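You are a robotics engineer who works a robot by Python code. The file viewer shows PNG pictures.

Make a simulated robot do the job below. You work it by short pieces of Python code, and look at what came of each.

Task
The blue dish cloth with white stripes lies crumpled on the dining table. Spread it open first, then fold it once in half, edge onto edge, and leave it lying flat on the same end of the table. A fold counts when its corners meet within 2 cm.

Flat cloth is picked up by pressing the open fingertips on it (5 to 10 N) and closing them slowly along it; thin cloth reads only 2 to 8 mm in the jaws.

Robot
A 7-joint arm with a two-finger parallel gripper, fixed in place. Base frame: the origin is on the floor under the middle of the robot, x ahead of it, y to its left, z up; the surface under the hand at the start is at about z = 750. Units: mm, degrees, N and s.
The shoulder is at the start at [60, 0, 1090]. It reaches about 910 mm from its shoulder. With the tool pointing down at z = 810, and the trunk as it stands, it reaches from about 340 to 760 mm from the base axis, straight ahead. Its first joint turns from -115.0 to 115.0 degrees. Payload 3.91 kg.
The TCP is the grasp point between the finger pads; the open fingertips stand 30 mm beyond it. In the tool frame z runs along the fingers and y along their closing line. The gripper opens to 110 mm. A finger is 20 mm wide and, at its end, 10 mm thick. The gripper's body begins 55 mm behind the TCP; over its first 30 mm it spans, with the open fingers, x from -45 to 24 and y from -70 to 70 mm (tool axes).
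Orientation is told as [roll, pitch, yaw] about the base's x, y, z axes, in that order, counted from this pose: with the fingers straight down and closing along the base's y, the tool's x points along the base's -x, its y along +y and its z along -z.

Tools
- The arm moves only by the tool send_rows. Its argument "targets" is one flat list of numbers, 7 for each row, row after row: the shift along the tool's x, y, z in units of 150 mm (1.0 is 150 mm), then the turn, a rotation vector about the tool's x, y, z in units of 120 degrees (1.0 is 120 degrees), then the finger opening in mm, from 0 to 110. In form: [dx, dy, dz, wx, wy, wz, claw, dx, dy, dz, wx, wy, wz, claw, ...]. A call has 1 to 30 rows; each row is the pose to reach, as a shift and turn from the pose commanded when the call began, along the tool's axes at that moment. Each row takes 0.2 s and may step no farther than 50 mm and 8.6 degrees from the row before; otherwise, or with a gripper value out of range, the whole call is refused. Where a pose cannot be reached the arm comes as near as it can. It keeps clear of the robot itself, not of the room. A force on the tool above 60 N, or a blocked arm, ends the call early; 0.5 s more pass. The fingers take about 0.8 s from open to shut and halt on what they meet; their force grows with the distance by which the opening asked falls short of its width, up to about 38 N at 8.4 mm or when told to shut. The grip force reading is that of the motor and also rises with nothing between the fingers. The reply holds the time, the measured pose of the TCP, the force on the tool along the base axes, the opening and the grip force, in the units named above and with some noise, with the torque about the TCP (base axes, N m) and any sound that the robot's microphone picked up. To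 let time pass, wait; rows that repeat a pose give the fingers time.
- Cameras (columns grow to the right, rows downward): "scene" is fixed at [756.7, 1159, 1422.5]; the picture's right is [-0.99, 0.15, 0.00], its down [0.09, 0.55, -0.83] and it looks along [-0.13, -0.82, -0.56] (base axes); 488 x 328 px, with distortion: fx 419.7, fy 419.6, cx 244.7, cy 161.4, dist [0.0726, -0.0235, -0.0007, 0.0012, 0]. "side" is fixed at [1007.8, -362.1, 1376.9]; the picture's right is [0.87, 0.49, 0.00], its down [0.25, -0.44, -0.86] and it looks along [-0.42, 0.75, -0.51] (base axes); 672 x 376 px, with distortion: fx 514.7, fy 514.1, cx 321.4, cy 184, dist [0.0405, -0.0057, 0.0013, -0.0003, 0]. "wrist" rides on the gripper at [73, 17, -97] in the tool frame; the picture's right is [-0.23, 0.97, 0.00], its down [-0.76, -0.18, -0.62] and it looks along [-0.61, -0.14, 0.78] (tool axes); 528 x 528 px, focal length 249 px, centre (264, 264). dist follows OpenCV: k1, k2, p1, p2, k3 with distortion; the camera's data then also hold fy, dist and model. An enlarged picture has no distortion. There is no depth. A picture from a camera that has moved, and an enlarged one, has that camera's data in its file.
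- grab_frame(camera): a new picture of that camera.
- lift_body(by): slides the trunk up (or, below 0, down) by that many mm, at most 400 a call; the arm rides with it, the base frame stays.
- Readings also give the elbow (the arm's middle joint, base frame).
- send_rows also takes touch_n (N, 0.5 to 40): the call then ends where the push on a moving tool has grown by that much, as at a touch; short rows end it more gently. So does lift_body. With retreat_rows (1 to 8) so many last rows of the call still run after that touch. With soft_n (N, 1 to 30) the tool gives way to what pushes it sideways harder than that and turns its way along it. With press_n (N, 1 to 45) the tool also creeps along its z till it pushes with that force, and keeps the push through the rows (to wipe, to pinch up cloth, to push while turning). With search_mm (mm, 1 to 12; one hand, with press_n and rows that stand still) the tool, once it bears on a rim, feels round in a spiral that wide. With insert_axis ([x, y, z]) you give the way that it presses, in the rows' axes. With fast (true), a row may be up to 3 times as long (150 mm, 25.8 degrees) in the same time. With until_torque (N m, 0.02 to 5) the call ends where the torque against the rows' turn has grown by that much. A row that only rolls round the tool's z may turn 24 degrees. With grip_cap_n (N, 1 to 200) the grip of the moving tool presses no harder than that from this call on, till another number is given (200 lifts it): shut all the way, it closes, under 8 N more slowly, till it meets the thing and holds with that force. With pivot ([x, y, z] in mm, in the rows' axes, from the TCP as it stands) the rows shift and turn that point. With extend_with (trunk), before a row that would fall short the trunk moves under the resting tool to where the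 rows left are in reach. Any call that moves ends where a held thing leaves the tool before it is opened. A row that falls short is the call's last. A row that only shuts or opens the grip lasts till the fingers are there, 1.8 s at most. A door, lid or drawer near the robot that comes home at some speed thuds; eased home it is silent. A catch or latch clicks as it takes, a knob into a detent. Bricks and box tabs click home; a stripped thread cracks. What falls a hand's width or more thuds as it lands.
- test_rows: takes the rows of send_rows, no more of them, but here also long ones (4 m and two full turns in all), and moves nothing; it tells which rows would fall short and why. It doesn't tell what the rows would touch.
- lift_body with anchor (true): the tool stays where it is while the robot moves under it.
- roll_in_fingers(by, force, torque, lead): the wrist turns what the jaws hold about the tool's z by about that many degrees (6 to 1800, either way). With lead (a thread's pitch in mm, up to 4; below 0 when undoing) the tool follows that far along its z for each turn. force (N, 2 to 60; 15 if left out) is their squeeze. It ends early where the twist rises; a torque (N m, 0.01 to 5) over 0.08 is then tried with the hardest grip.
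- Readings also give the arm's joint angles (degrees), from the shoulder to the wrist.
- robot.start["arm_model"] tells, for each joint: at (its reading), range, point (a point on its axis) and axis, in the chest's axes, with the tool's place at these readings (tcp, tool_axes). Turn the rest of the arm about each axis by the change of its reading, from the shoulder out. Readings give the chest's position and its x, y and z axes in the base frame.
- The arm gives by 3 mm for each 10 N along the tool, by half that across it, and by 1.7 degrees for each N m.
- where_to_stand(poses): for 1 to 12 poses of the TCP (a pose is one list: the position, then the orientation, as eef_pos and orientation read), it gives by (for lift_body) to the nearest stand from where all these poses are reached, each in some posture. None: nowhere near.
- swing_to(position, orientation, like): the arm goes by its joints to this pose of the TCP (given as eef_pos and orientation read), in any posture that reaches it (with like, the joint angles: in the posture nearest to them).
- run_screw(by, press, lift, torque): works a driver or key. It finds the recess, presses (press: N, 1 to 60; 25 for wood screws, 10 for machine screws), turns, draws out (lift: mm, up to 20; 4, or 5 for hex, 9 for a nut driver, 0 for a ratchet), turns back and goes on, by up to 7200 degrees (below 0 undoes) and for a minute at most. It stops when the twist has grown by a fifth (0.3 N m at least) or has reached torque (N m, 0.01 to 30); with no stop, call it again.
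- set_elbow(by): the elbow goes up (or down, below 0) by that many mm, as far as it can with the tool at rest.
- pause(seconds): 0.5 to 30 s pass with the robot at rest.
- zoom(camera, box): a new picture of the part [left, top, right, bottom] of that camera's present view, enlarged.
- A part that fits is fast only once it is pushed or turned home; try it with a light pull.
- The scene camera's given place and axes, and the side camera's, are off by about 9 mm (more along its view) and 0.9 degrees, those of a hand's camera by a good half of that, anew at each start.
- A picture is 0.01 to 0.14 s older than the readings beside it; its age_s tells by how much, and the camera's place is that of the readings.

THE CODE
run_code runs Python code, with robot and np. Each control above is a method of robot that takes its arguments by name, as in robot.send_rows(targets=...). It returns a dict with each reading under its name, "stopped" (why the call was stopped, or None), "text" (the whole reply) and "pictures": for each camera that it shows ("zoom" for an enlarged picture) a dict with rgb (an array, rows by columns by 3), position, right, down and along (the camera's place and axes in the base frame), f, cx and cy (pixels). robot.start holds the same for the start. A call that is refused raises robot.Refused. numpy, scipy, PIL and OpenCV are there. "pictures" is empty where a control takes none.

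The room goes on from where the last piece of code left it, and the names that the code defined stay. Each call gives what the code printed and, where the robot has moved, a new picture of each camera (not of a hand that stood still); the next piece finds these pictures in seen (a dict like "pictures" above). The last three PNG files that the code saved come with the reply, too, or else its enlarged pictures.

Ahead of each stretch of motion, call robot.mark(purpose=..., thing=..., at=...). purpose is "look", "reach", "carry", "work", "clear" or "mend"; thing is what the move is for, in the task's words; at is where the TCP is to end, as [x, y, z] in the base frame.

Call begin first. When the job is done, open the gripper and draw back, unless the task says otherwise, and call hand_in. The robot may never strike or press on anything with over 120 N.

Request:
begin()

```text
The code runs in /workdir/runs/start0.
time_s: 0.0
eef_pos: [223.4, 423.6, 1010.1]
orientation: [0.1, 0.0, 0.1]
wrist_force: [0.8, -0.6, 0.9]
ft_torque: [-0.03, 0.02, 0.02]
opening: 109.9
gripper_force: 0.2
joint angles: [-76.0, 27.8, -9.4, 109.2, 6.4, 43.5, 63.1]
elbow: [117.6, 207.0, 1418.2]
trunk travel left (down, up): [-675.0, 315.0]
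chest position: [-0.3, -1.0, 1090.0]
chest axes: [[1.0, 0.0004, -0.0001], [-0.0004, 1.0, -0.0001], [0.0001, 0.0001, 1.0]]
at 0 s; pictures: scene, wrist, side
```

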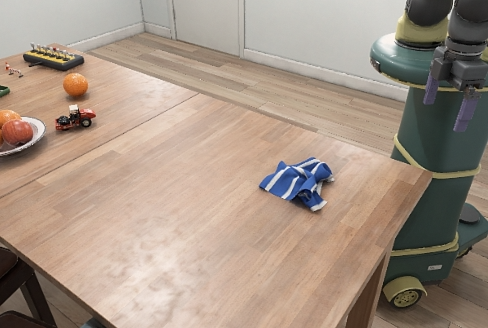

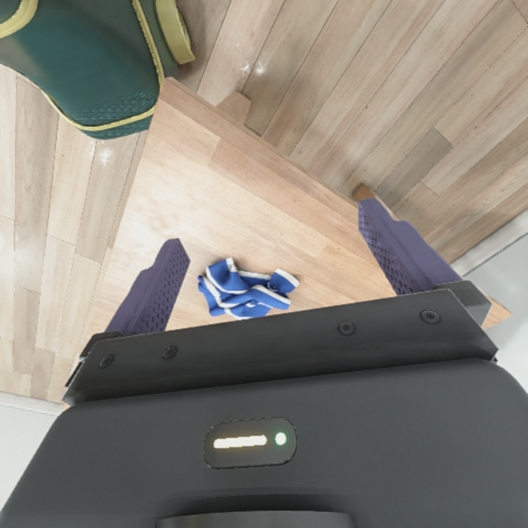

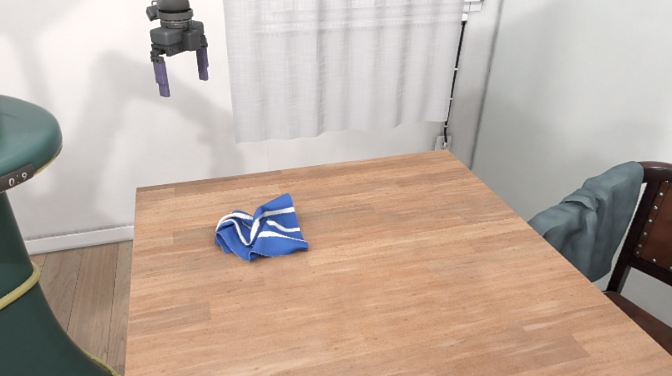

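```python
import json
print(robot.start.keys())
for k,v in robot.start.items():
    if k not in ('pictures','text'): print(k, v)
for c,p in robot.start['pictures'].items():
    print(c, {k:(v if k!='rgb' else v.shape) for k,v in p.items()})
a=robot.zoom(camera='scene', box=[250,140,350,225])
b=robot.zoom(camera='side', box=[200,175,330,280])
c=robot.zoom(camera='wrist', box=[185,235,315,335])
print(a['text'])
print({k:(v if k!='rgb' else v.shape) for k,v in a['pictures']['zoom'].items()})
```

```text
dict_keys(['stopped', 'text', 'time_s', 'eef_pos', 'orientation', 'wrist_force', 'ft_torque', 'opening', 'gripper_force', 'joint angles', 'elbow', 'trunk travel left (down, up)', 'chest position', 'chest axes', 'pictures', 'arm_model'])
stopped None
time_s 0.0
eef_pos [223.4, 423.6, 1010.1]
orientation [0.1, 0.0, 0.1]
wrist_force [0.8, -0.6, 0.9]
ft_torque [-0.03, 0.02, 0.02]
opening 109.9
gripper_force 0.2
joint angles [-76.0, 27.8, -9.4, 109.2, 6.4, 43.5, 63.1]
elbow [117.6, 207.0, 1418.2]
trunk travel left (down, up) [-675.0, 315.0]
chest position [-0.3, -1.0, 1090.0]
chest axes [[1.0, 0.0004, -0.0001], [-0.0004, 1.0, -0.0001], [0.0001, 0.0001, 1.0]]
arm_model {'at': [-76.03, 27.83, -9.38, 109.16, 6.39, 43.5, 63.06], 'range': [[-112.0, 112.0], [-18.0, 155.0], [-147.0, 147.0], [2.0, 147.0], [-164.0, 164.0], [-115.0, 115.0], [-172.0, 172.0]], 'point': [[59.9, -0.1, -99.8], [59.9, -0.1, 0.2], [73.0, 52.7, 103.3], [117.5, 206.1, 326.5], [157.0, 293.3, 279.9], [223.0, 423.4, 126.3], [223.0, 423.4, 56.3]], 'axis': [[0.0001, 0.0001, -1.0], [-0.9704, 0.2414, -0.0001], [0.1126, 0.453, 0.8844], [-0.9227, 0.378, -0.0761], [0.3114, 0.614, -0.7253], [-0.8916, 0.4528, 0.0005], [-0.0004, 0.0004, -1.0]], 'slides': [False, False, False, False, False, False, False], 'tcp': [222.9, 423.5,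 -78.7], 'tool_axes': [[-1.0, -0.0003, 0.0004], [-0.0003, 1.0, 0.0004], [-0.0004, 0.0004, -1.0]]}
scene {'position': array([ 756.7, 1159. , 1422.5]), 'right': array([-0.9879,  0.1549,  0.    ]), 'down': array([ 0.0866,  0.5525, -0.829 ]), 'along': array([-0.1284, -0.819 , -0.5592]), 'f': 419.7, 'cx': 244.7, 'cy': 161.4, 'fy': 419.6, 'dist': array([ 0.0726, -0.0235, -0.0007,  0.0012,  0.    ]), 'model': 'radial', 'age_s': 0.102, 'rgb': (328, 488, 3)}
wrist {'position': array([ 151.4,  441.7, 1108.8]), 'right': array([ 2.260e-01,  9.741e-01, -2.000e-04]), 'down': array([ 0.762 , -0.1768,  0.6229]), 'along': array([ 0.6068, -0.141 , -0.7822]), 'f': 249.3, 'cx': 264.0, 'cy': 264.0, 'age_s': 0.03, 'rgb': (528, 528, 3)}
side {'position': array([1007.8, -362.1, 1376.9]), 'right': array([0.8702, 0.4927, 0.    ]), 'down': array([ 0.2513, -0.4439, -0.8601]), 'along': array([-0.4238,  0.7485, -0.5101]), 'f': 514.7, 'cx': 321.4, 'cy': 184.0, 'fy': 514.1, 'dist': array([ 0.0405, -0.0057,  0.0013, -0.0003,  0.    ]), 'model': 'radial', 'age_s': 0.075, 'rgb': (376, 672, 3)}
3.86 times; it has an f, cx and cy of its own
{'position': array([ 756.7, 1159. , 1422.5]), 'right': array([-0.9879,  0.1549,  0.    ]), 'down': array([ 0.0866,  0.5525, -0.829 ]), 'along': array([-0.1284, -0.819 , -0.5592]), 'f': 1618.1, 'cx': 31.8, 'cy': 82.6, 'age_s': 0.102, 'rgb': (327, 488, 3)}
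at 0 s; pictures: 002_zoom.png, 003_zoom.png, 004_zoom.png
```

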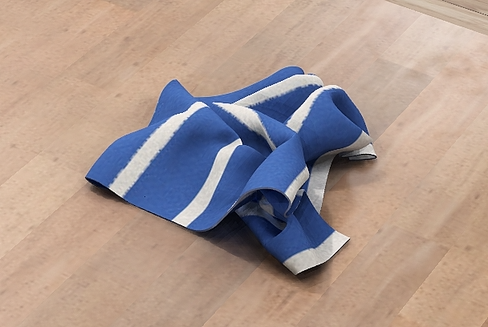

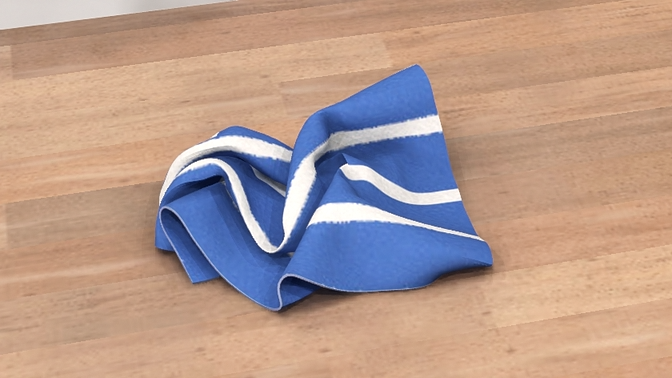

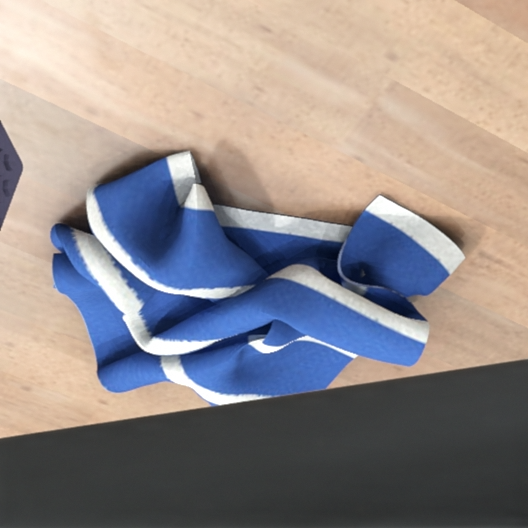

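```python
import cv2
from PIL import Image, ImageDraw
from scipy.spatial.transform import Rotation as Rot
np.set_printoptions(precision=1, suppress=True)
def camR(p): return np.array([p['right'],p['down'],p['along']],float)
def Kd(p):
    K=np.array([[p['f'],0,p['cx']],[0,p.get('fy',p['f']),p['cy']],[0,0,1.]])
    return K, np.array(p.get('dist',np.zeros(5)),float)
def ray(p,u,v):
    K,d=Kd(p)
    x=cv2.undistortPoints(np.array([[[u,v]]],float),K,d)[0,0]
    r=np.array([x[0],x[1],1.])@camR(p)
    return np.array(p['position'],float), r/np.linalg.norm(r)
def onz(p,u,v,z=750):
    o,r=ray(p,u,v); return o+r*(z-o[2])/r[2]
def proj(p,P):
    P=np.atleast_2d(P).astype(float)
    q=(P-np.array(p['position']))@camR(p).T
    K,d=Kd(p)
    x=q[:,0]/q[:,2]; y=q[:,1]/q[:,2]
    r2=x*x+y*y; k=1+d[0]*r2+d[1]*r2*r2+d[4]*r2**3
    xd=x*k+2*d[2]*x*y+d[3]*(r2+2*x*x); yd=y*k+d[2]*(r2+2*y*y)+2*d[3]*x*y
    return np.stack([K[0,0]*xd+K[0,2],K[1,1]*yd+K[1,2]],1)
def tri(obs):
    A=np.zeros((3,3)); b=np.zeros(3); rs=[]
    for p,u,v in obs:
        o,r=ray(p,u,v); M=np.eye(3)-np.outer(r,r); A+=M; b+=M@o; rs.append((o,M))
    X=np.linalg.solve(A,b)
    return X,[round(float(np.linalg.norm(M@(X-o))),1) for o,M in rs]
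def top(p,xr,yr,z=750,s=2.0,grid=50):
    # picture: up = +x, left = +y
    H=int((xr[1]-xr[0])*s); W=int((yr[1]-yr[0])*s)
    xs=xr[1]-(np.arange(H)+.5)/s; ys=yr[1]-(np.arange(W)+.5)/s
    X,Y=np.meshgrid(xs,ys,indexing='ij')
    uv=proj(p,np.stack([X.ravel(),Y.ravel(),np.full(X.size,z)],1)).reshape(H,W,2).astype(np.float32)
    im=cv2.remap(np.ascontiguousarray(p['rgb']),uv[...,0],uv[...,1],cv2.INTER_CUBIC)
    if grid:
        ov=im.copy()
        for x in range(int(np.ceil(xr[0]/grid))*grid,int(xr[1])+1,grid):
            r=int((xr[1]-x)*s); cv2.line(ov,(0,r),(W,r),(0,0,0),1)
        for y in range(int(np.ceil(yr[0]/grid))*grid,int(yr[1])+1,grid):
            c=int((yr[1]-y)*s); cv2.line(ov,(c,0),(c,H),(0,0,0),1)
        im=cv2.addWeighted(im,.75,ov,.25,0)
        for x in range(int(np.ceil(xr[0]/grid))*grid,int(xr[1])+1,grid):
            r=int((xr[1]-x)*s); cv2.putText(im,str(x),(2,r-2),0,.4,(0,0,0),1)
        for y in range(int(np.ceil(yr[0]/grid))*grid,int(yr[1])+1,grid):
            c=int((yr[1]-y)*s); cv2.putText(im,str(y),(c+2,12),0,.4,(0,0,0),1)
    return im
def save(im,n): Image.fromarray(im).save(n)
S=robot.start['pictures']
save(np.hstack([top(S[c],(150,1200),(-400,800),s=.55,grid=100) for c in ('scene','side')]),'t0.png')
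Z0={'scene':a['pictures']['zoom'],'side':b['pictures']['zoom'],'wrist':c['pictures']['zoom']}
save(np.hstack([top(Z0[k],(350,650),(150,450),s=1.8) for k in Z0]),'t1.png')
print('table corner', onz(S['scene'],432,173), onz(S['side'],136,188), onz(S['wrist'],165,77))
print('far corner', onz(S['side'],448,150), onz(S['scene'],0,240), onz(S['scene'],113,327))
```

```text
table corner [109.  308.7 750. ] [117.5 327.9 750. ] [135.7 328.2 750. ]
far corner [694.1 880.9 750. ] [1183.8  397.1  750. ] [917.6 661.6 750. ]
at 0 s; pictures: t0.png, t1.png
```

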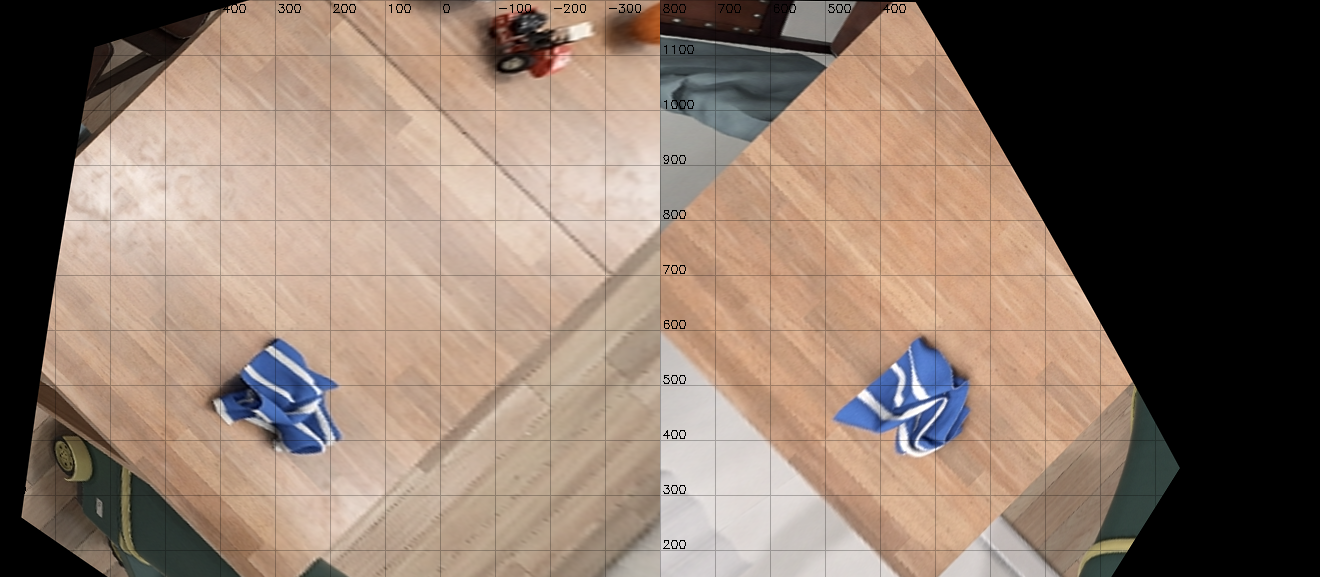

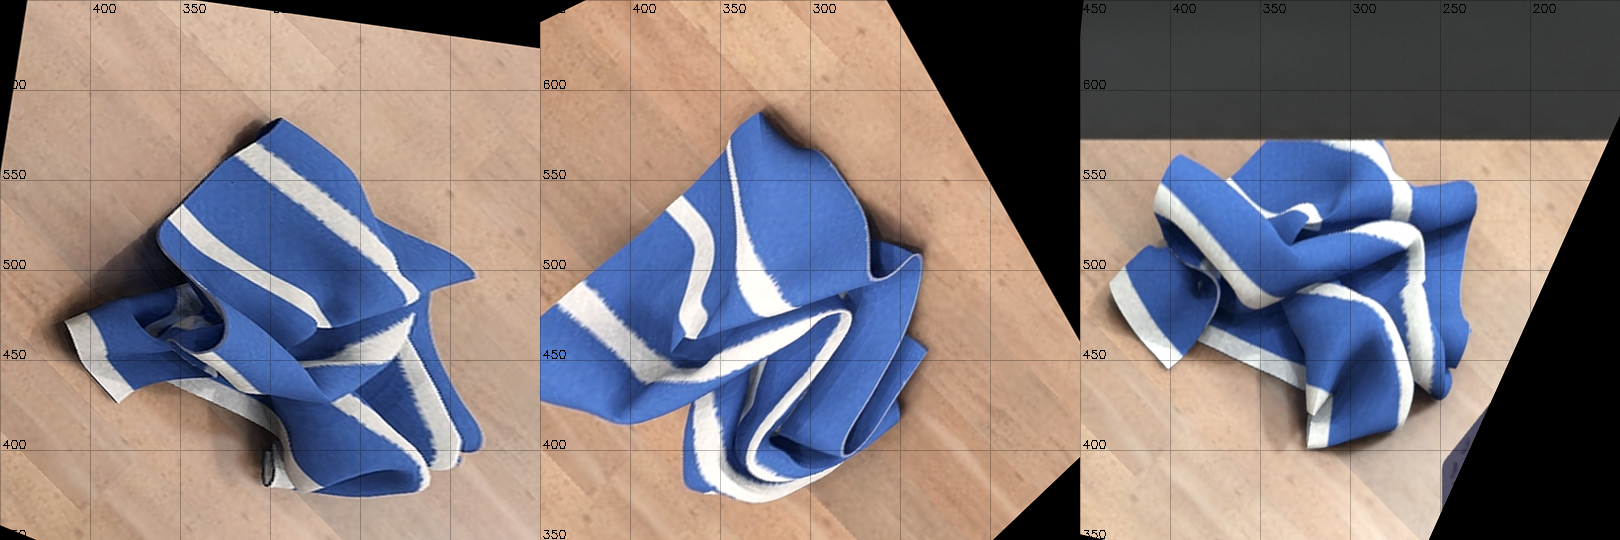

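```python
z1=robot.zoom(camera='scene', box=[256,154,338,214])['pictures']['zoom']
z2=robot.zoom(camera='side', box=[208,190,320,266])['pictures']['zoom']
z3=robot.zoom(camera='wrist', box=[192,232,304,330])['pictures']['zoom']
for i,z in enumerate((z1,z2,z3)):
    print(z['rgb'].shape, z['f'])
    save(cv2.resize(z['rgb'],None,fx=2,fy=2,interpolation=cv2.INTER_CUBIC),f'z{i}.png')
```

```text
(327, 488, 3) 2293.4
(378, 672, 3) 2556.2
(528, 528, 3) 1175.1
at 0 s; pictures: z0.png, z1.png, z2.png
```

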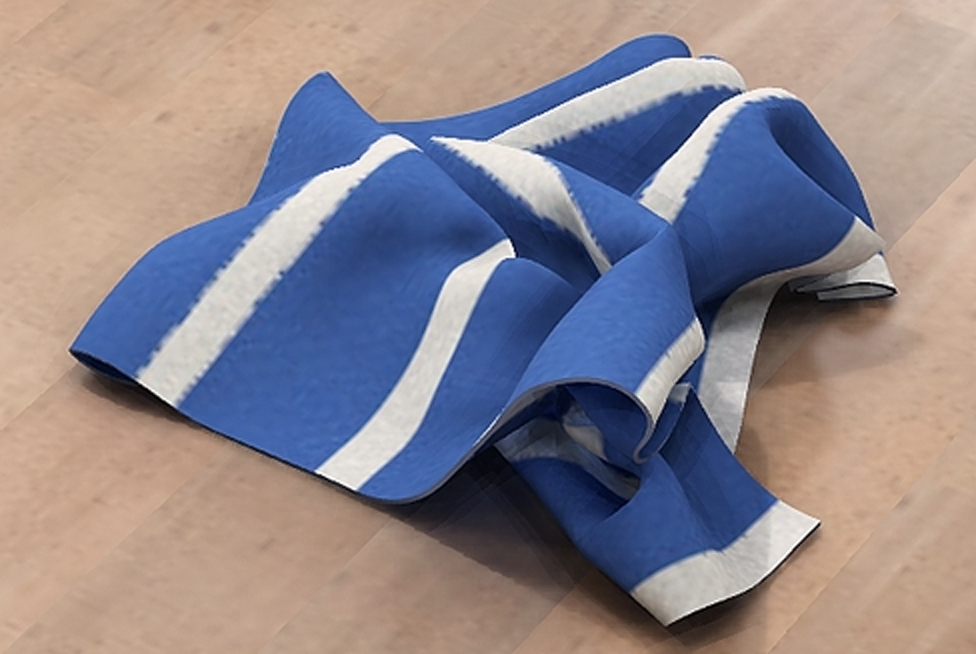

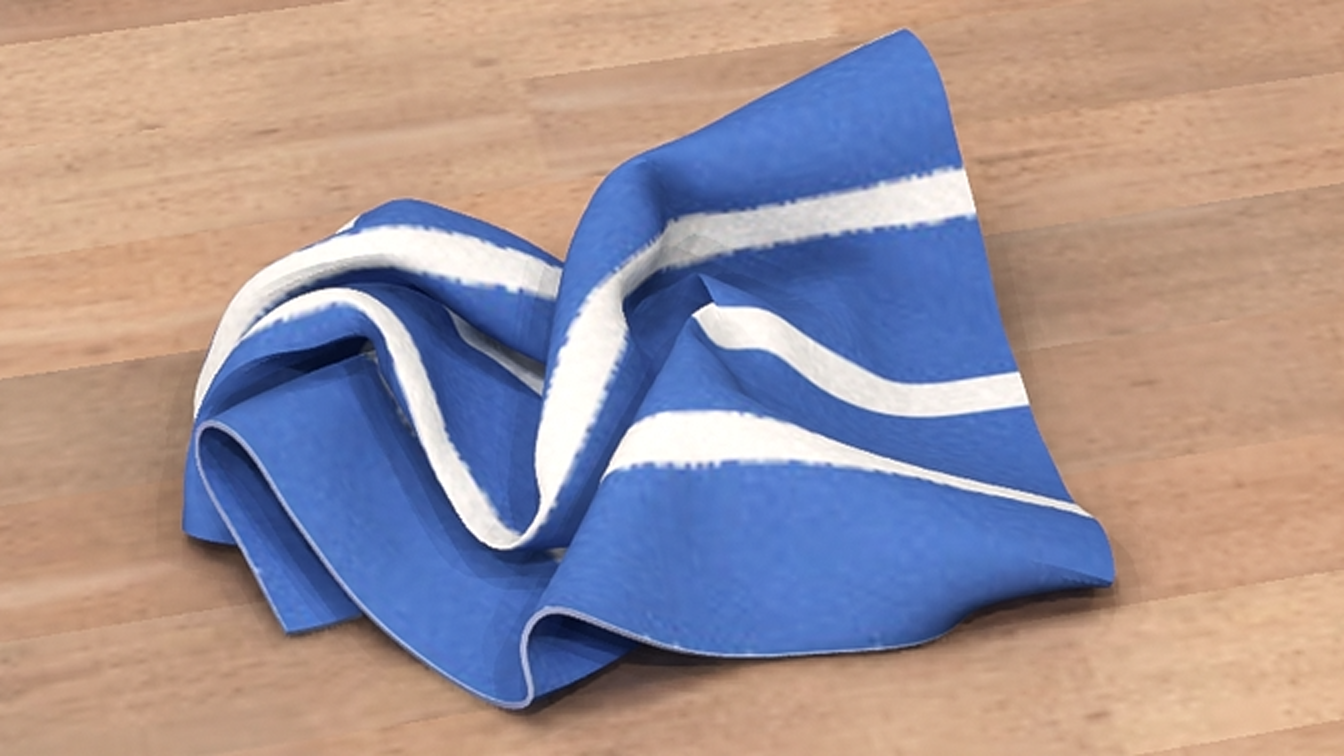

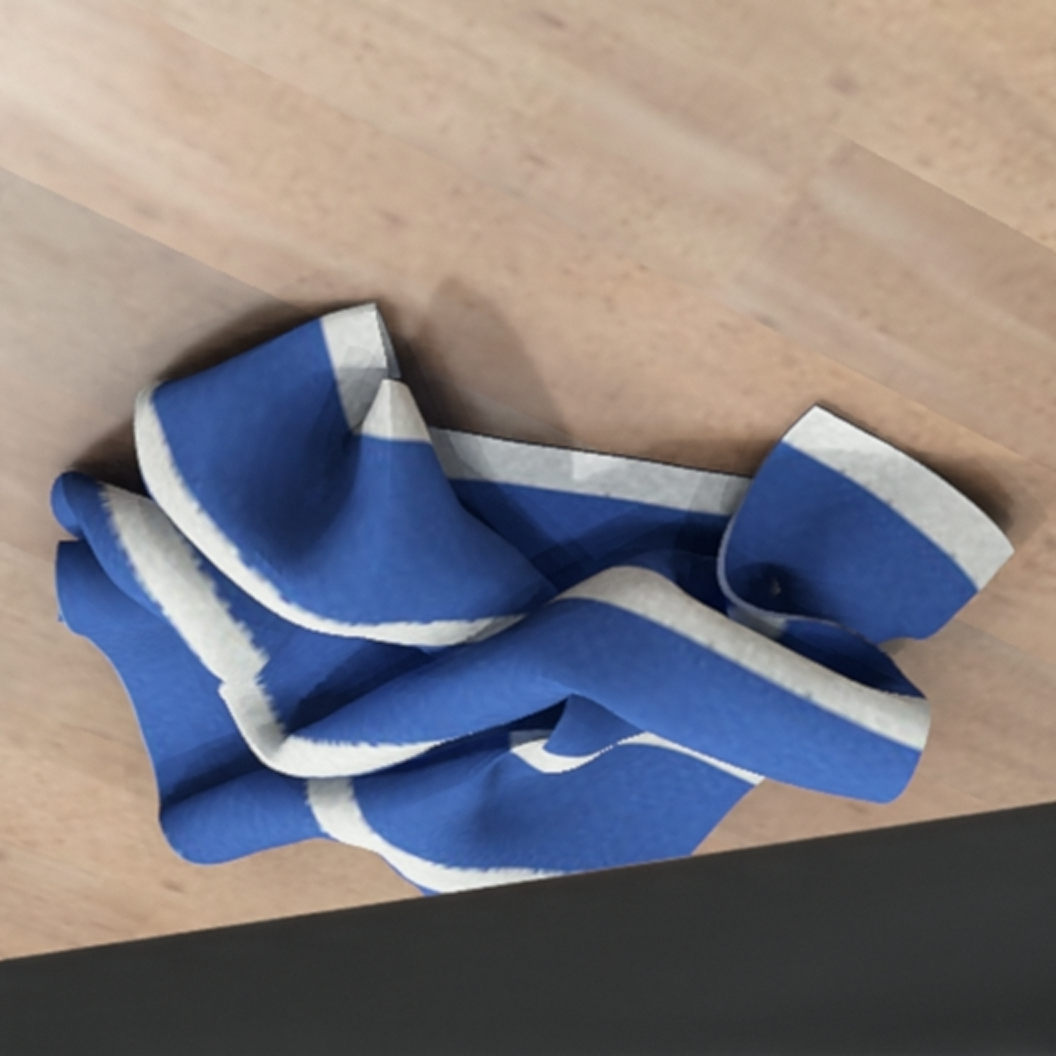

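```python
def zoom(cam,box): return robot.zoom(camera=cam,box=[int(round(x)) for x in box])['pictures']['zoom']
def mosaic(cam,mag=3,box=None,base=None):
    """undistorted enlarged picture built from tiles"""
    base=base or robot.grab_frame(camera=cam)['pictures'][cam]
    H,W=base['rgb'].shape[:2]
    box=box or [0,0,W,H]
    tw,th=W/mag,H/mag
    nx=int(np.ceil((box[2]-box[0])/(tw*.88))); ny=int(np.ceil((box[3]-box[1])/(th*.88)))
    F=base['f']*mag
    OW,OH=int((box[2]-box[0])*mag),int((box[3]-box[1])*mag)
    cx,cy=(base['cx']-box[0])*mag,(base['cy']-box[1])*mag
    acc=np.zeros((OH,OW,3),np.float32); ws=np.zeros((OH,OW),np.float32)
    for x0 in np.linspace(box[0],max(box[0],box[2]-tw),nx):
        for y0 in np.linspace(box[1],max(box[1],box[3]-th),ny):
            z=zoom(cam,[x0,y0,min(W,x0+tw),min(H,y0+th)])
            s=F/z['f']; M=np.array([[s,0,cx-s*z['cx']],[0,s,cy-s*z['cy']]])
            h,w=z['rgb'].shape[:2]
            wt=np.minimum(np.minimum(np.arange(h),np.arange(h)[::-1])[:,None],np.minimum(np.arange(w),np.arange(w)[::-1])[None,:]).astype(np.float32)
            wt=np.clip(wt-1,0,20)
            ww=cv2.warpAffine(wt,M,(OW,OH))
            acc+=cv2.warpAffine(z['rgb'],M,(OW,OH),flags=cv2.INTER_CUBIC).astype(np.float32)*ww[...,None]; ws+=ww
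    im=(acc/np.maximum(ws,1e-6)[...,None]).clip(0,255).astype(np.uint8)
    return dict(rgb=im,position=z['position'],right=z['right'],down=z['down'],along=z['along'],f=F,cx=cx,cy=cy)
import time; t=time.time()
M0={c:mosaic(c,3) for c in ('scene','side')}
M0['wrist']=mosaic('wrist',2)
print(time.time()-t)
g1=zoom('scene',[405,60,488,140]); g2=zoom('side',[130,30,230,105])
save(np.hstack([top(M0[c],(100,900),(-100,700),s=.8,grid=100) for c in M0]),'t0.png')
save(cv2.resize(g1['rgb'],None,fx=2,fy=2,interpolation=cv2.INTER_CUBIC),'g1.png'); save(cv2.resize(g2['rgb'],None,fx=2,fy=2,interpolation=cv2.INTER_CUBIC),'g2.png')
print(robot.pause.__doc__)
```

```text
40.83375787734985
None
at 0 s; pictures: t0.png, g1.png, g2.png
```

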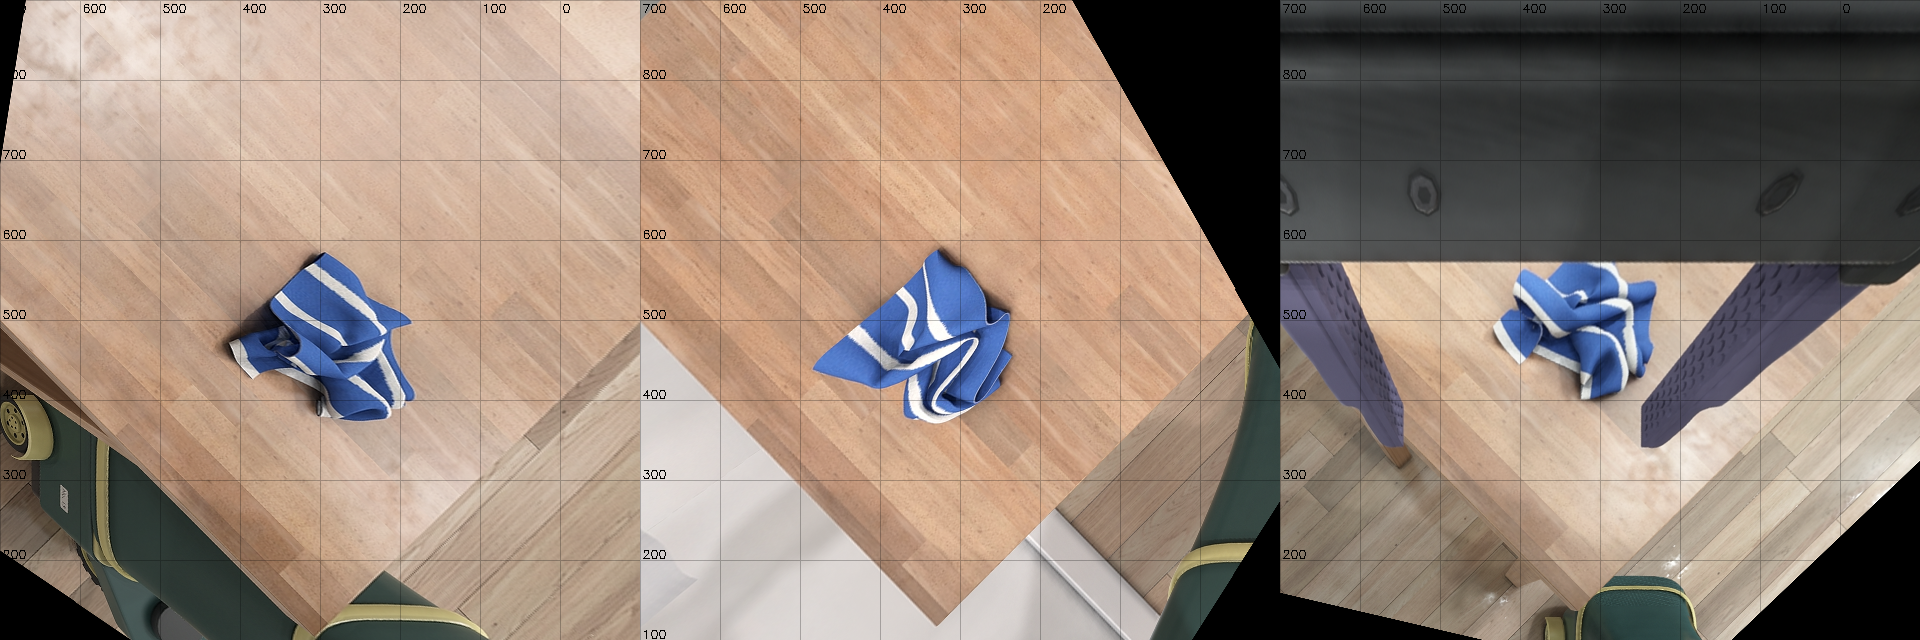

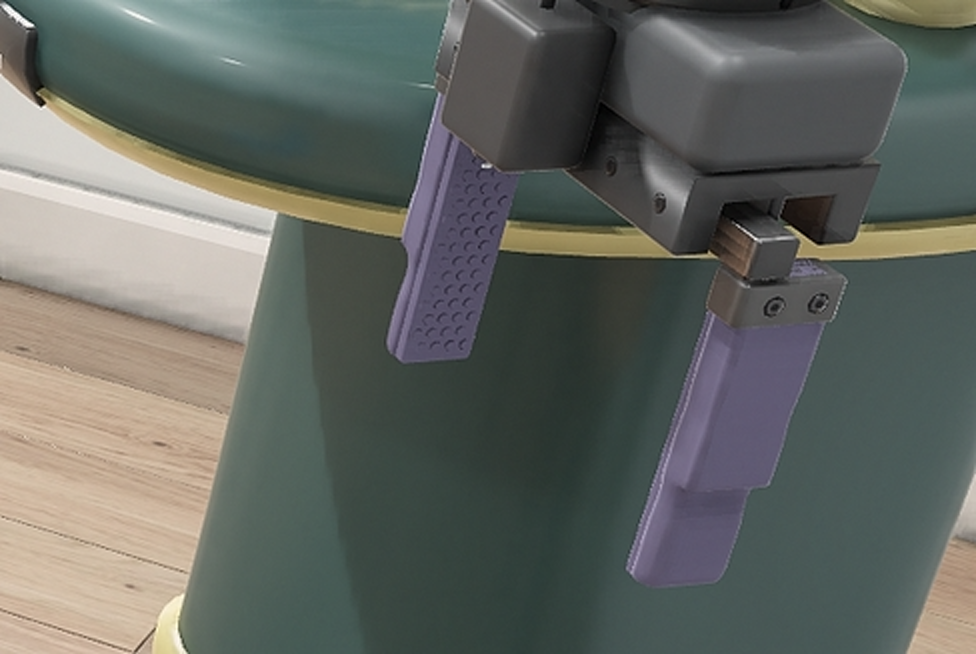

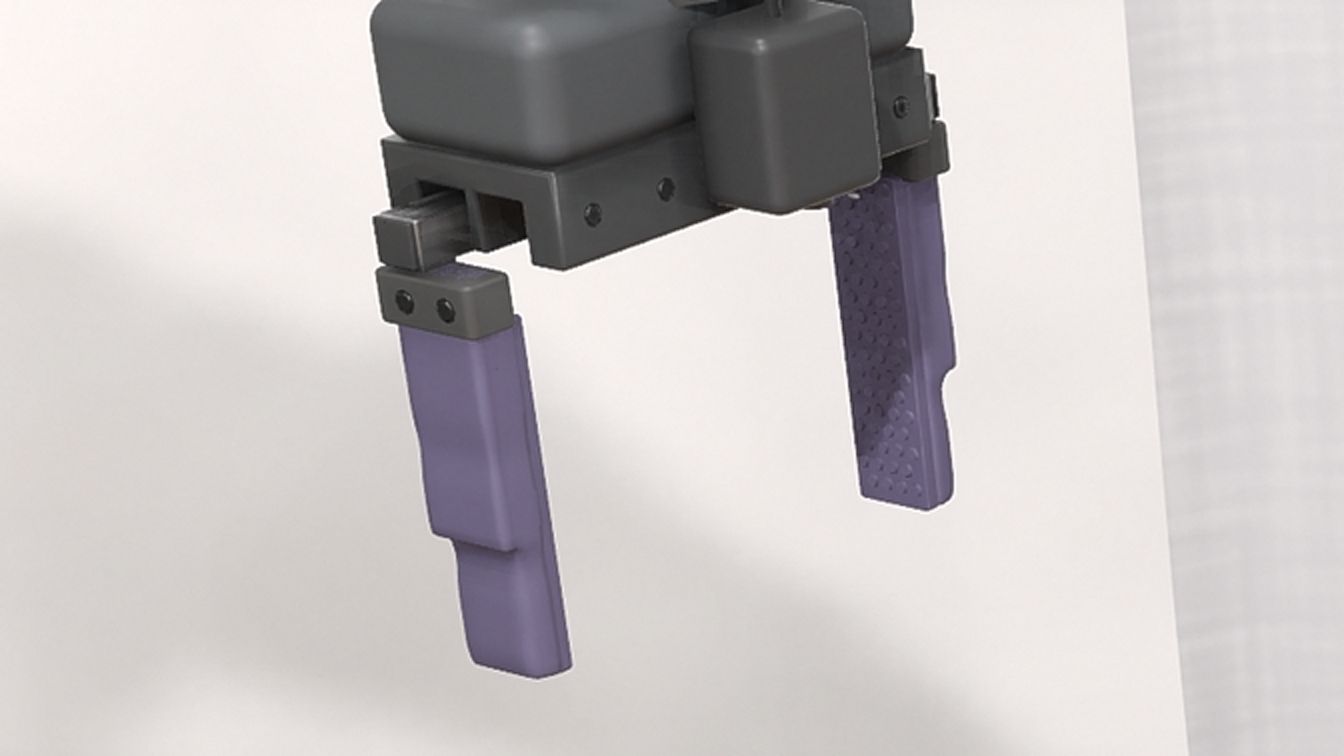

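```python
from scipy.optimize import least_squares
def hp(im,s1=1.0,s2=8):
    g=cv2.cvtColor(im,cv2.COLOR_RGB2GRAY).astype(np.float32)
    return cv2.GaussianBlur(g,(0,0),s1)-cv2.GaussianBlur(g,(0,0),s2)
def woodmask(im):
    r,g,b=[im[...,i].astype(int) for i in range(3)]
    return ((r>b+12)&(r>110)).astype(np.uint8)
TC=np.array([122,325.]); TU=np.array([np.cos(np.radians(44)),np.sin(np.radians(44))]); TV=np.array([TU[1],-TU[0]])
def match(pa,pb,xr=(150,1000),yr=(-200,800),z=750,half=36,srch=42,step=45,thr=.55):
    A=top(pa,xr,yr,z,1,0); B=top(pb,xr,yr,z,1,0)
    ma,mb=woodmask(A),woodmask(B); ha,hb=hp(A),hp(B); out=[]
    for r in range(half+srch,A.shape[0]-half-srch,step):
        for c in range(half+srch,A.shape[1]-half-srch,step):
            x,y=xr[1]-r-.5,yr[1]-c-.5
            u,v=(np.array([x,y])-TC)@TU,(np.array([x,y])-TC)@TV
            if u<65 or v<65 or u>730: continue
            if ma[r-half-6:r+half+7,c-half-6:c+half+7].mean()<.995: continue
            res=cv2.matchTemplate(hb[r-half-srch:r+half+srch+1,c-half-srch:c+half+srch+1],ha[r-half:r+half+1,c-half:c+half+1],cv2.TM_CCOEFF_NORMED)
            _,mx,_,(j,i)=cv2.minMaxLoc(res)
            if mx<thr or not(0<i<2*srch and 0<j<2*srch): continue
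            di=.5*(res[i-1,j]-res[i+1,j])/(res[i-1,j]-2*res[i,j]+res[i+1,j]); dj=.5*(res[i,j-1]-res[i,j+1])/(res[i,j-1]-2*res[i,j]+res[i,j+1])
            xb,yb=x-(i+di-srch),y-(j+dj-srch)
            out.append((proj(pa,[x,y,z])[0],proj(pb,[xb,yb,z])[0],mx,(x,y,xb-x,yb-y)))
    return out
m1=match(M0['scene'],M0['side']); m2=match(M0['wrist'],M0['side'],half=28,step=25); m3=match(M0['wrist'],M0['scene'],half=28,step=25)
for m in (m1,m2,m3):
    print(len(m)); print(np.array([list(q[3])+[q[2]*100] for q in m])[::max(1,len(m)//14)])
save(M0['wrist']['rgb'],'w.png')
```

```text
114
[[921.5 361.5  -1.4  14.2  65.5]
 [876.5 226.5  -0.1  20.6  86.5]
 [831.5  46.5  10.7 -21.   85.3]
 [786.5 136.5   1.8  26.   74.6]
 [741.5 361.5   1.8  15.3  86. ]
 [696.5 631.5   1.2   5.   89.1]
 [696.5 271.5   3.5  19.5  86.3]
 [651.5 631.5   2.    5.9  93.6]
 [651.5 271.5   4.2  20.1  90.9]
 [606.5 631.5   2.2   6.1  91.8]
 [606.5 181.5   5.5  25.   82.6]
 [561.5 451.5   5.   13.7  90.3]
 [516.5 541.5   4.3  10.6  87.8]
 [471.5  91.5   9.   31.1  88.9]
 [291.5 271.5  10.3  24.   82.6]]
47
[[529.5 554.5  -6.3   5.2  85.5]
 [529.5 479.5  -6.3   4.2  93. ]
 [504.5 479.5  -7.    4.2  91.5]
 [479.5 479.5  -7.7   4.1  57.9]
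 [429.5 479.5  -9.2   5.   66.2]
 [404.5 454.5 -10.5   3.9  82.2]
 [379.5 454.5 -10.7   4.6  93.5]
 [354.5 454.5 -11.5   4.6  94.6]
 [354.5 379.5 -11.9   3.   94.3]
 [354.5 304.5 -12.2   1.1  67.6]
 [329.5 379.5 -13.    3.3  91.7]
 [329.5 304.5 -12.3   2.   79.3]
 [304.5 354.5 -13.6   2.8  88.5]
 [279.5 379.5 -14.    3.8  91.6]
 [279.5 304.5 -14.4   1.9  71.7]
 [254.5 304.5 -15.6   1.9  80.2]]
55
[[529.5 554.5 -10.5  -4.9  72.4]
 [529.5 479.5 -11.1  -9.1  82. ]
 [504.5 479.5 -12.8  -9.9  85.6]
 [479.5 479.5 -13.6  -9.9  83.2]
 [429.5 504.5 -15.7  -8.4  91.5]
 [404.5 504.5 -16.2  -8.1  93.3]
 [404.5 429.5 -17.8 -13.2  87.2]
 [379.5 479.5 -18.  -10.1  92.6]
 [379.5 404.5 -18.3 -14.1  87. ]
 [354.5 429.5 -20.1 -12.9  90.5]
 [354.5 354.5 -21.  -17.8  88.1]
 [329.5 429.5 -20.7 -13.4  93. ]
 [329.5 354.5 -21.8 -18.2  89.4]
 [304.5 404.5 -22.4 -14.7  89.1]
 [304.5 329.5 -23.7 -20.2  83.3]
 [304.5 254.5 -25.1 -25.9  85.4]
 [279.5 329.5 -25.1 -20.1  76.7]
 [254.5 354.5 -26.2 -18.9  88.8]
 [229.5 329.5 -27.4 -19.9  85.8]]
at 0 s; pictures: w.png
```

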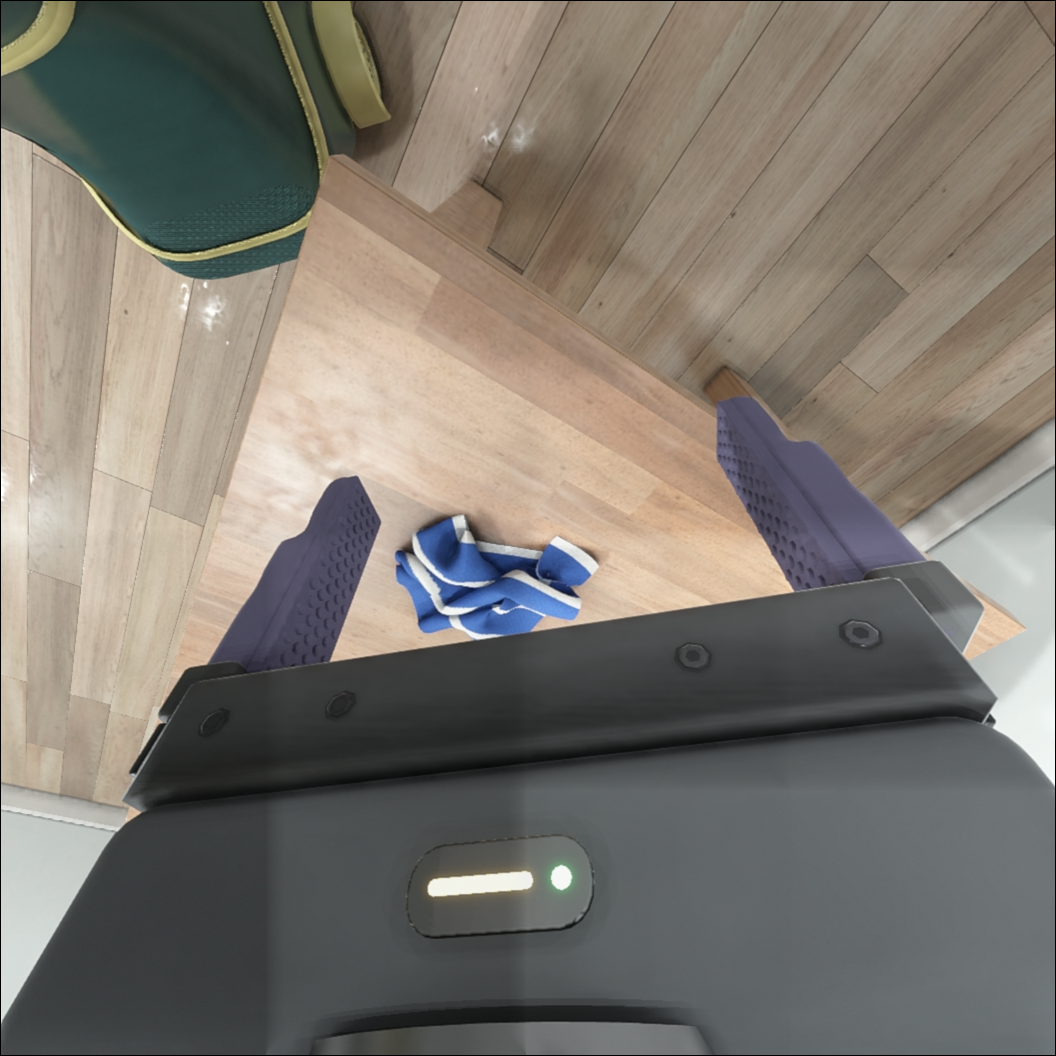

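```python
R0=np.diag([-1.,1,-1])
def Rof(ori): return Rot.from_euler('xyz',ori,degrees=True).as_matrix()@R0
def oriof(R): return Rot.from_matrix(R@R0.T).as_euler('xyz',degrees=True)
CAL={'scene':np.zeros(6),'side':np.zeros(6),'wrist':np.zeros(6)}; ZT=750.
def fix(p,cam,c=None):
    c=CAL[cam] if c is None else c
    Rc=camR(p); q=dict(p)
    q['position']=np.array(p['position'])+c[:3]@Rc
    Rn=Rot.from_rotvec(np.radians(c[3:])).as_matrix()@Rc
    q['right'],q['down'],q['along']=Rn
    return q
def onzv(p,uv,z):
    K,d=Kd(p); x=cv2.undistortPoints(np.asarray(uv,float).reshape(-1,1,2),K,d)[:,0]
    r=np.c_[x,np.ones(len(x))]@camR(p); o=np.array(p['position'])
    return o+r*((z-o[2])/r[:,2])[:,None]
PL=[]; FT=[]
def addpl(pa,ca,pb,cb,m): PL.append((pa,ca,pb,cb,np.array([q[0] for q in m]),np.array([q[1] for q in m])))
addpl(M0['scene'],'scene',M0['side'],'side',m1); addpl(M0['wrist'],'wrist',M0['side'],'side',m2); addpl(M0['wrist'],'wrist',M0['scene'],'scene',m3)
P0=np.array(robot.start['eef_pos']); Rs=Rof(robot.start['orientation'])
def tp(v): return P0+Rs@np.array(v,float)
for v,uv in [((10,-55,30),(357,477)),((-10,-55,30),(381,522)),((10,55,30),(718,403)),((-10,55,30),(718,458))]: FT.append((M0['wrist'],'wrist',tp(v),np.array(uv,float)))
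for v,uv in [((-10,-55,30),(402,362)),((10,-55,30),(470,358)),((-10,55,30),(627,572))]: FT.append((g1,'scene',tp(v),np.array(uv)/2))
for v,uv in [((10,55,30),(862,496)),((-10,55,30),(928,511)),((-10,-55,30),(572,668))]: FT.append((g2,'side',tp(v),np.array(uv)/2))
ZPRI=[750,6]
def solve():
    global ZT
    def res(x,det=False):
        C={'scene':x[:6],'side':x[6:12],'wrist':x[12:18]}; z=x[18]; r=[]; 
        for pa,ca,pb,cb,ua,ub in PL:
            d=(onzv(fix(pa,ca,C[ca]),ua,z)-onzv(fix(pb,cb,C[cb]),ub,z))[:,:2]
            r.append(d.ravel()/0.7)
            if det: print(ca,cb,len(d),np.median(np.abs(d),0))
        for p,cam,X,uv in FT:
            q=fix(p,cam,C[cam]); d=(proj(q,X)[0]-uv)/p['f']*np.linalg.norm(X-q['position'])
            r.append(d/0.8)
            if det: print(cam,d)
        r+= [x[:3]/6,x[3:6]/.6,x[6:9]/6,x[9:12]/.6,x[12:15]/3.5,x[15:18]/.35,[(z-ZPRI[0])/ZPRI[1]]]
        return np.concatenate(r)
    s=least_squares(res,np.r_[CAL['scene'],CAL['side'],CAL['wrist'],ZT],loss='soft_l1',f_scale=1.5)
    s=least_squares(res,s.x,loss='cauchy',f_scale=2)
    res(s.x,True)
    CAL['scene'],CAL['side'],CAL['wrist'],ZT=s.x[:6],s.x[6:12],s.x[12:18],s.x[18]
    print({k:np.round(v,2).tolist() for k,v in CAL.items()},ZT)
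solve()
f1,f2,f3=fix(z1,'scene'),fix(z2,'side'),fix(z3,'wrist')
def T(**k): return tri([({'a':f1,'b':f2,'c':f3}[n],u/2,v/2) for n,(u,v) in k.items()])
print('A fold',T(a=(70,350),b=(1112,580)))
print('s1 edge',T(a=(138,378),b=(1090,512)))
print('s2 edge',T(a=(316,470),b=(1029,404)), T(a=(357,490),b=(1020,372)))
print('C',T(a=(820,522),c=(815,405)))
print('C fold',T(a=(668,627),c=(1013,550)))
print('s4 edge',T(a=(637,395),c=(922,750)),T(a=(655,425),c=(928,702)))
print('white fold',T(a=(897,292),c=(374,303)))
print('bump',T(a=(325,72),b=(545,608)))
print('B',onz(f2,145,316,ZT))
save(np.hstack([top(q,(350,650),(150,450),z=ZT,s=1.8) for q in (f1,f2,f3)]),'t1.png')
```

```text
scene side 114 [0.2 0.2]
wrist side 47 [0.2 0.1]
wrist scene 55 [0.2 0.2]
wrist [ 0.  -0.9]
wrist [0.6 0.4]
wrist [-0.4 -0.8]
wrist [-0.6  0.7]
scene [-0.2  0.6]
scene [0.3 0.2]
scene [-0.3 -0.2]
side [-1.  -0.5]
side [-0.  -0.4]
side [ 0.4 -0.3]
{'scene': [5.71, -6.27, 25.71, 0.95, 0.34, 0.01], 'side': [-8.1, -0.08, 13.3, 0.05, -0.32, 0.42], 'wrist': [-3.77, -3.25, -8.24, 0.02, -0.16, 0.12]} 752.0573345979275
A fold (array([590.5, 320.3, 757.9]), [0.2, 0.2])
s1 edge (array([577.2, 334.8, 759.6]), [0.1, 0.1])
s2 edge (array([543.1, 366.5, 753.9]), [0.4, 0.4]) (array([535.7, 374.9, 754. ]), [0.5, 0.5])
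C (array([437.1, 400.6, 754.1]), [0.3, 0.3])
C fold (array([481.4, 433.3, 757.9]), [0.0, 0.0])
s4 edge (array([485.9, 410.1, 803.7]), [0.4, 0.4]) (array([481.5, 412.3, 796.2]), [0.1, 0.1])
white fold (array([393.5, 323.2, 754. ]), [0.3, 0.3])
bump (array([513.7, 242.3, 773.9]), [0.2, 0.2])
B [458.4 233.5 752.1]
at 0 s; pictures: t1.png
```

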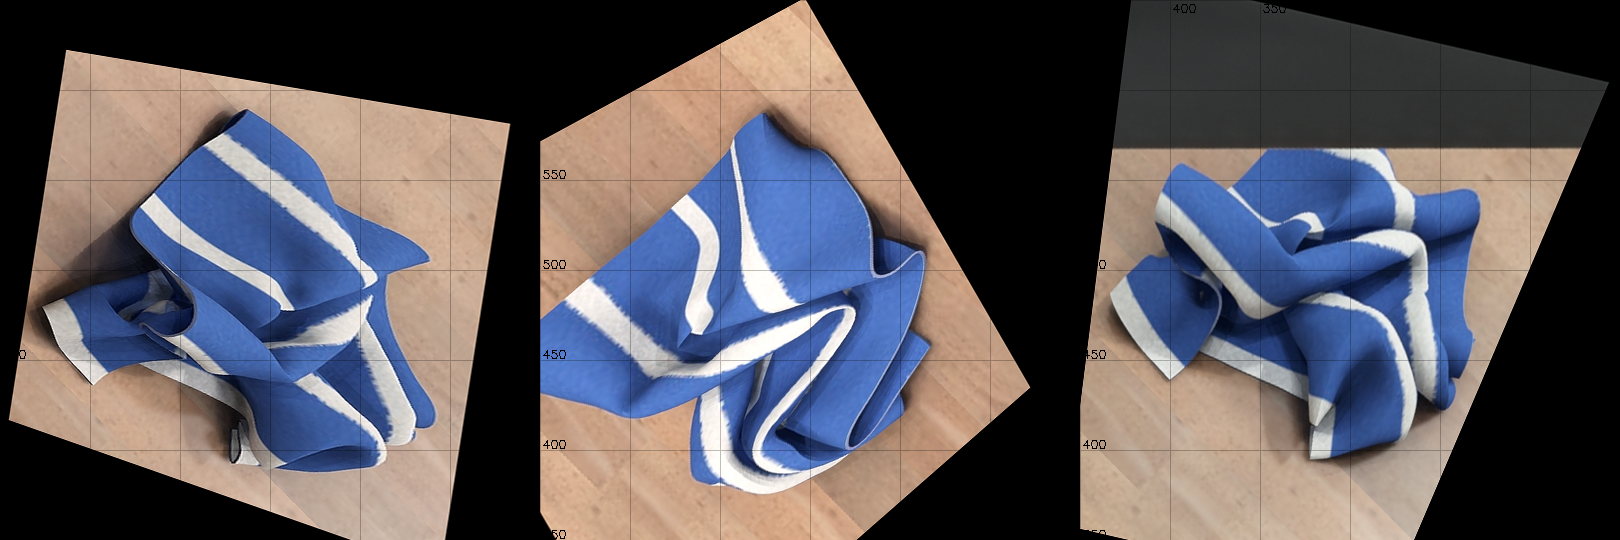

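```python
from scipy.interpolate import PchipInterpolator, CubicSpline
from scipy.spatial.transform import Slerp
ST=dict(robot.start)
def upd(r):
    global ST
    ST=r
    print('t',r['time_s'],'pos',r['eef_pos'],'ori',r['orientation'],'F',r['wrist_force'],'open',r['opening'],'grip',r['gripper_force'],'stop',r['stopped'])
    return r
def cur(): return np.array(ST['eef_pos'],float),Rof(ST['orientation'])
def yawR(yaw,tilt=None):
    """tool down with this yaw; tilt = rotation vector in the base frame (deg) applied after"""
    R=Rof([0,0,yaw])
    if tilt is not None: R=Rot.from_rotvec(np.radians(tilt)).as_matrix()@R
    return R
def torows(poses,start=None):
    p0,Rr=start or cur(); out=[]
    for p,R,g in poses:
        out+=list(Rr.T@(np.array(p)-p0)/150)+list(np.degrees(Rot.from_matrix(Rr.T@R).as_rotvec())/120)+[float(g)]
    return [float(x) for x in out]
def plan(wps,g0,step=36,astep=7,n=None,start=None,ease=.25):
    """smooth path through waypoints (p,R,g), eased at both ends"""
    p0,Rr=start or cur()
    P=np.array([p0]+[w[0] for w in wps],float); Rl=[Rr]+[w[1] for w in wps]; G=np.array([g0]+[w[2] for w in wps],float)
    d=[max(np.linalg.norm(P[i+1]-P[i])/step,np.degrees(Rot.from_matrix(Rl[i].T@Rl[i+1]).magnitude())/astep,1e-3) for i in range(len(wps))]
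    s=np.r_[0,np.cumsum(d)]
    fp=PchipInterpolator(s,P); sl=Slerp(s,Rot.from_matrix(np.array(Rl)))
    ss=np.linspace(0,s[-1],400); pp=fp(ss); rr=sl(ss)
    dl=np.maximum(np.linalg.norm(np.diff(pp,axis=0),axis=1)/step,np.degrees((rr[:-1].inv()*rr[1:]).magnitude())/astep)
    L=np.r_[0,np.cumsum(dl+1e-9)]
    n=n or max(2,int(np.ceil(L[-1]/(1-ease))))
    t=np.linspace(0,1,1001); v=np.minimum(1,np.minimum(t,1-t)/ease+1e-3); c=np.cumsum(v); c=(c-c[0])/(c[-1]-c[0])
    si=np.clip(np.interp(np.interp(np.arange(1,n+1)/n,t,c)*L[-1],L,ss),0,s[-1])
    return [(fp(x),sl(x).as_matrix(),np.interp(x,s,G)) for x in si]
def cleang(poses,g0):
    out=[]; last=g0; gf=poses[-1][2]
    for p,R,g in poses:
        if abs(g-gf)<3.2: g=gf
        if abs(g-last)<3.2 and g!=gf: g=last
        out.append((p,R,g)); last=g
    return out
GCMD=110
def send(poses,**k):
    global GCMD
    r=robot.send_rows(targets=torows(poses),**k); GCMD=poses[-1][2]
    return upd(r)
def go(wps,step=36,astep=7,n=None,ease=.25,**k):
    return send(cleang(plan(wps,GCMD,step,astep,n,ease=ease),GCMD),**k)
def test(poses): print(robot.test_rows(targets=torows(poses))['text'])
print('side edge near C',T(a=(778,500),c=(783,442)),T(a=(735,455),c=(742,500)),T(a=(690,385),c=(722,585)))
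Rg=yawR(-8)
test([((452,398,840),Rg,36),((452,398,784),Rg,36),((460,300,1200),Rg,0),((463,100,1200),Rg,0),((468,490,790),Rg,0)])
robot.mark(purpose='reach',thing='dish cloth, white corner',at=[452,398,784])
r=go([((400,402,915),yawR(-6),55),((450,398,850),Rg,38)])
print(r['text'])
```

```text
side edge near C (array([444.3, 392.7, 754.9]), [0.4, 0.4]) (array([452. , 382.8, 761. ]), [0.7, 0.7]) (array([461.2, 376. , 775.7]), [0.2, 0.2])
every row is in reach
t 2.8 pos [448.6, 398.7, 849.0] ori [0.0, 0.2, -7.9] F [-0.1, 0.4, -0.4] open 38.5 grip 0.1 stop None
time_s: 2.8
eef_pos: [448.6, 398.7, 849.0]
orientation: [0.0, 0.2, -7.9]
wrist_force: [-0.1, 0.4, -0.4]
ft_torque: [0.02, 0.0, 0.0]
opening: 38.5
gripper_force: 0.1
joint angles: [-50.3, 55.4, -7.5, 87.8, 10.4, 37.6, 45.5]
elbow: [280.9, 261.0, 1279.1]
joints allow a turn about the tool's z of: [160.0, -270.0]
trunk travel left (down, up): [-675.0, 315.0]
chest position: [-0.2, -1.0, 1090.0]
chest axes: [[1.0, 0.0004, -0.0002], [-0.0004, 1.0, -0.0001], [0.0002, 0.0001, 1.0]]
at 3 s; pictures: scene, wrist, side
```

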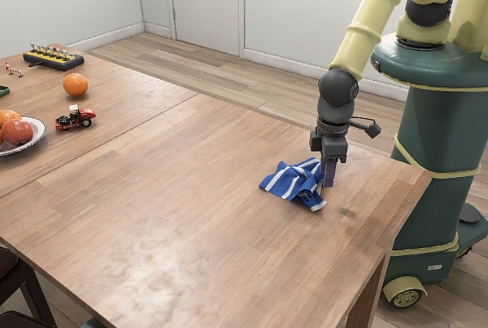

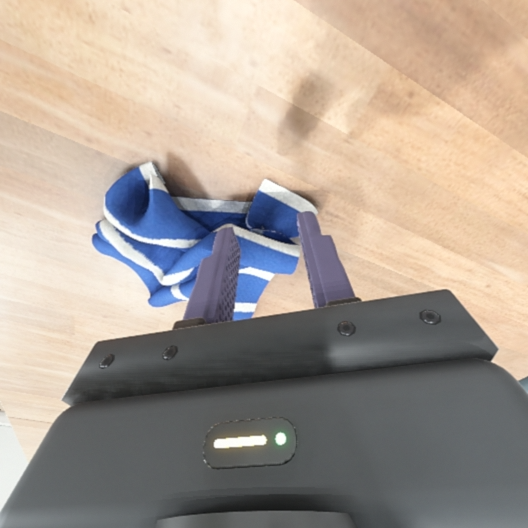

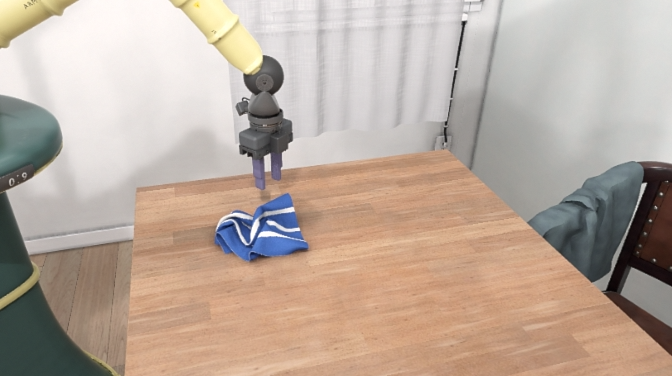

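```python
w1=seen['wrist']
wm=mosaic('wrist',2,base=w1)
m=match(fix(wm,'wrist'),fix(M0['side'],'side'),z=ZT,half=28,step=25,srch=15)
addpl(wm,'wrist',M0['side'],'side',m)
m=match(fix(wm,'wrist'),fix(M0['wrist'],'wrist'),z=ZT,half=28,step=25,srch=15)
addpl(wm,'wrist',M0['wrist'],'wrist',m)
solve()
def feet(im,p,pos,R,g,sc=1,col=(255,0,0)):
    for sgn in (-1,1):
        q=[np.array(pos)+R@np.array([x,sgn*(g/2+y),30]) for x,y in ((-10,0),(10,0),(10,10),(-10,10))]
        cv2.polylines(im,[np.round(proj(p,np.array(q))*sc).astype(np.int32)],True,col,1,cv2.LINE_AA)
zz=fix(zoom('wrist',[215,155,345,285]),'wrist')
im=cv2.resize(zz['rgb'],None,fx=2,fy=2,interpolation=cv2.INTER_CUBIC)
feet(im,zz,(452,399,ZT+32),Rg,38,2); feet(im,zz,cur()[0],cur()[1],38.5,2,(0,255,0))
save(im,'a.png')
```

```text
scene side 114 [0.2 0.2]
wrist side 47 [0.2 0.2]
wrist scene 55 [0.2 0.2]
wrist side 40 [0.2 0.2]
wrist wrist 22 [0.2 0.3]
wrist [ 0.6 -1.6]
wrist [ 1.  -0.4]
wrist [-1.1 -1.2]
wrist [-1.2  0.2]
scene [-0.4  0.3]
scene [ 0.1 -0.1]
scene [-0.8 -0.9]
side [-0.9 -0.6]
side [ 0.  -0.5]
side [ 0.8 -0.6]
{'scene': [4.46, -4.28, 20.99, 0.9, 0.36, 0.06], 'side': [-6.55, 0.19, 7.96, 0.08, -0.31, 0.47], 'wrist': [-3.99, -1.93, -9.7, -0.19, -0.23, 0.16]} 750.5605229326294
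at 3 s; pictures: a.png
```

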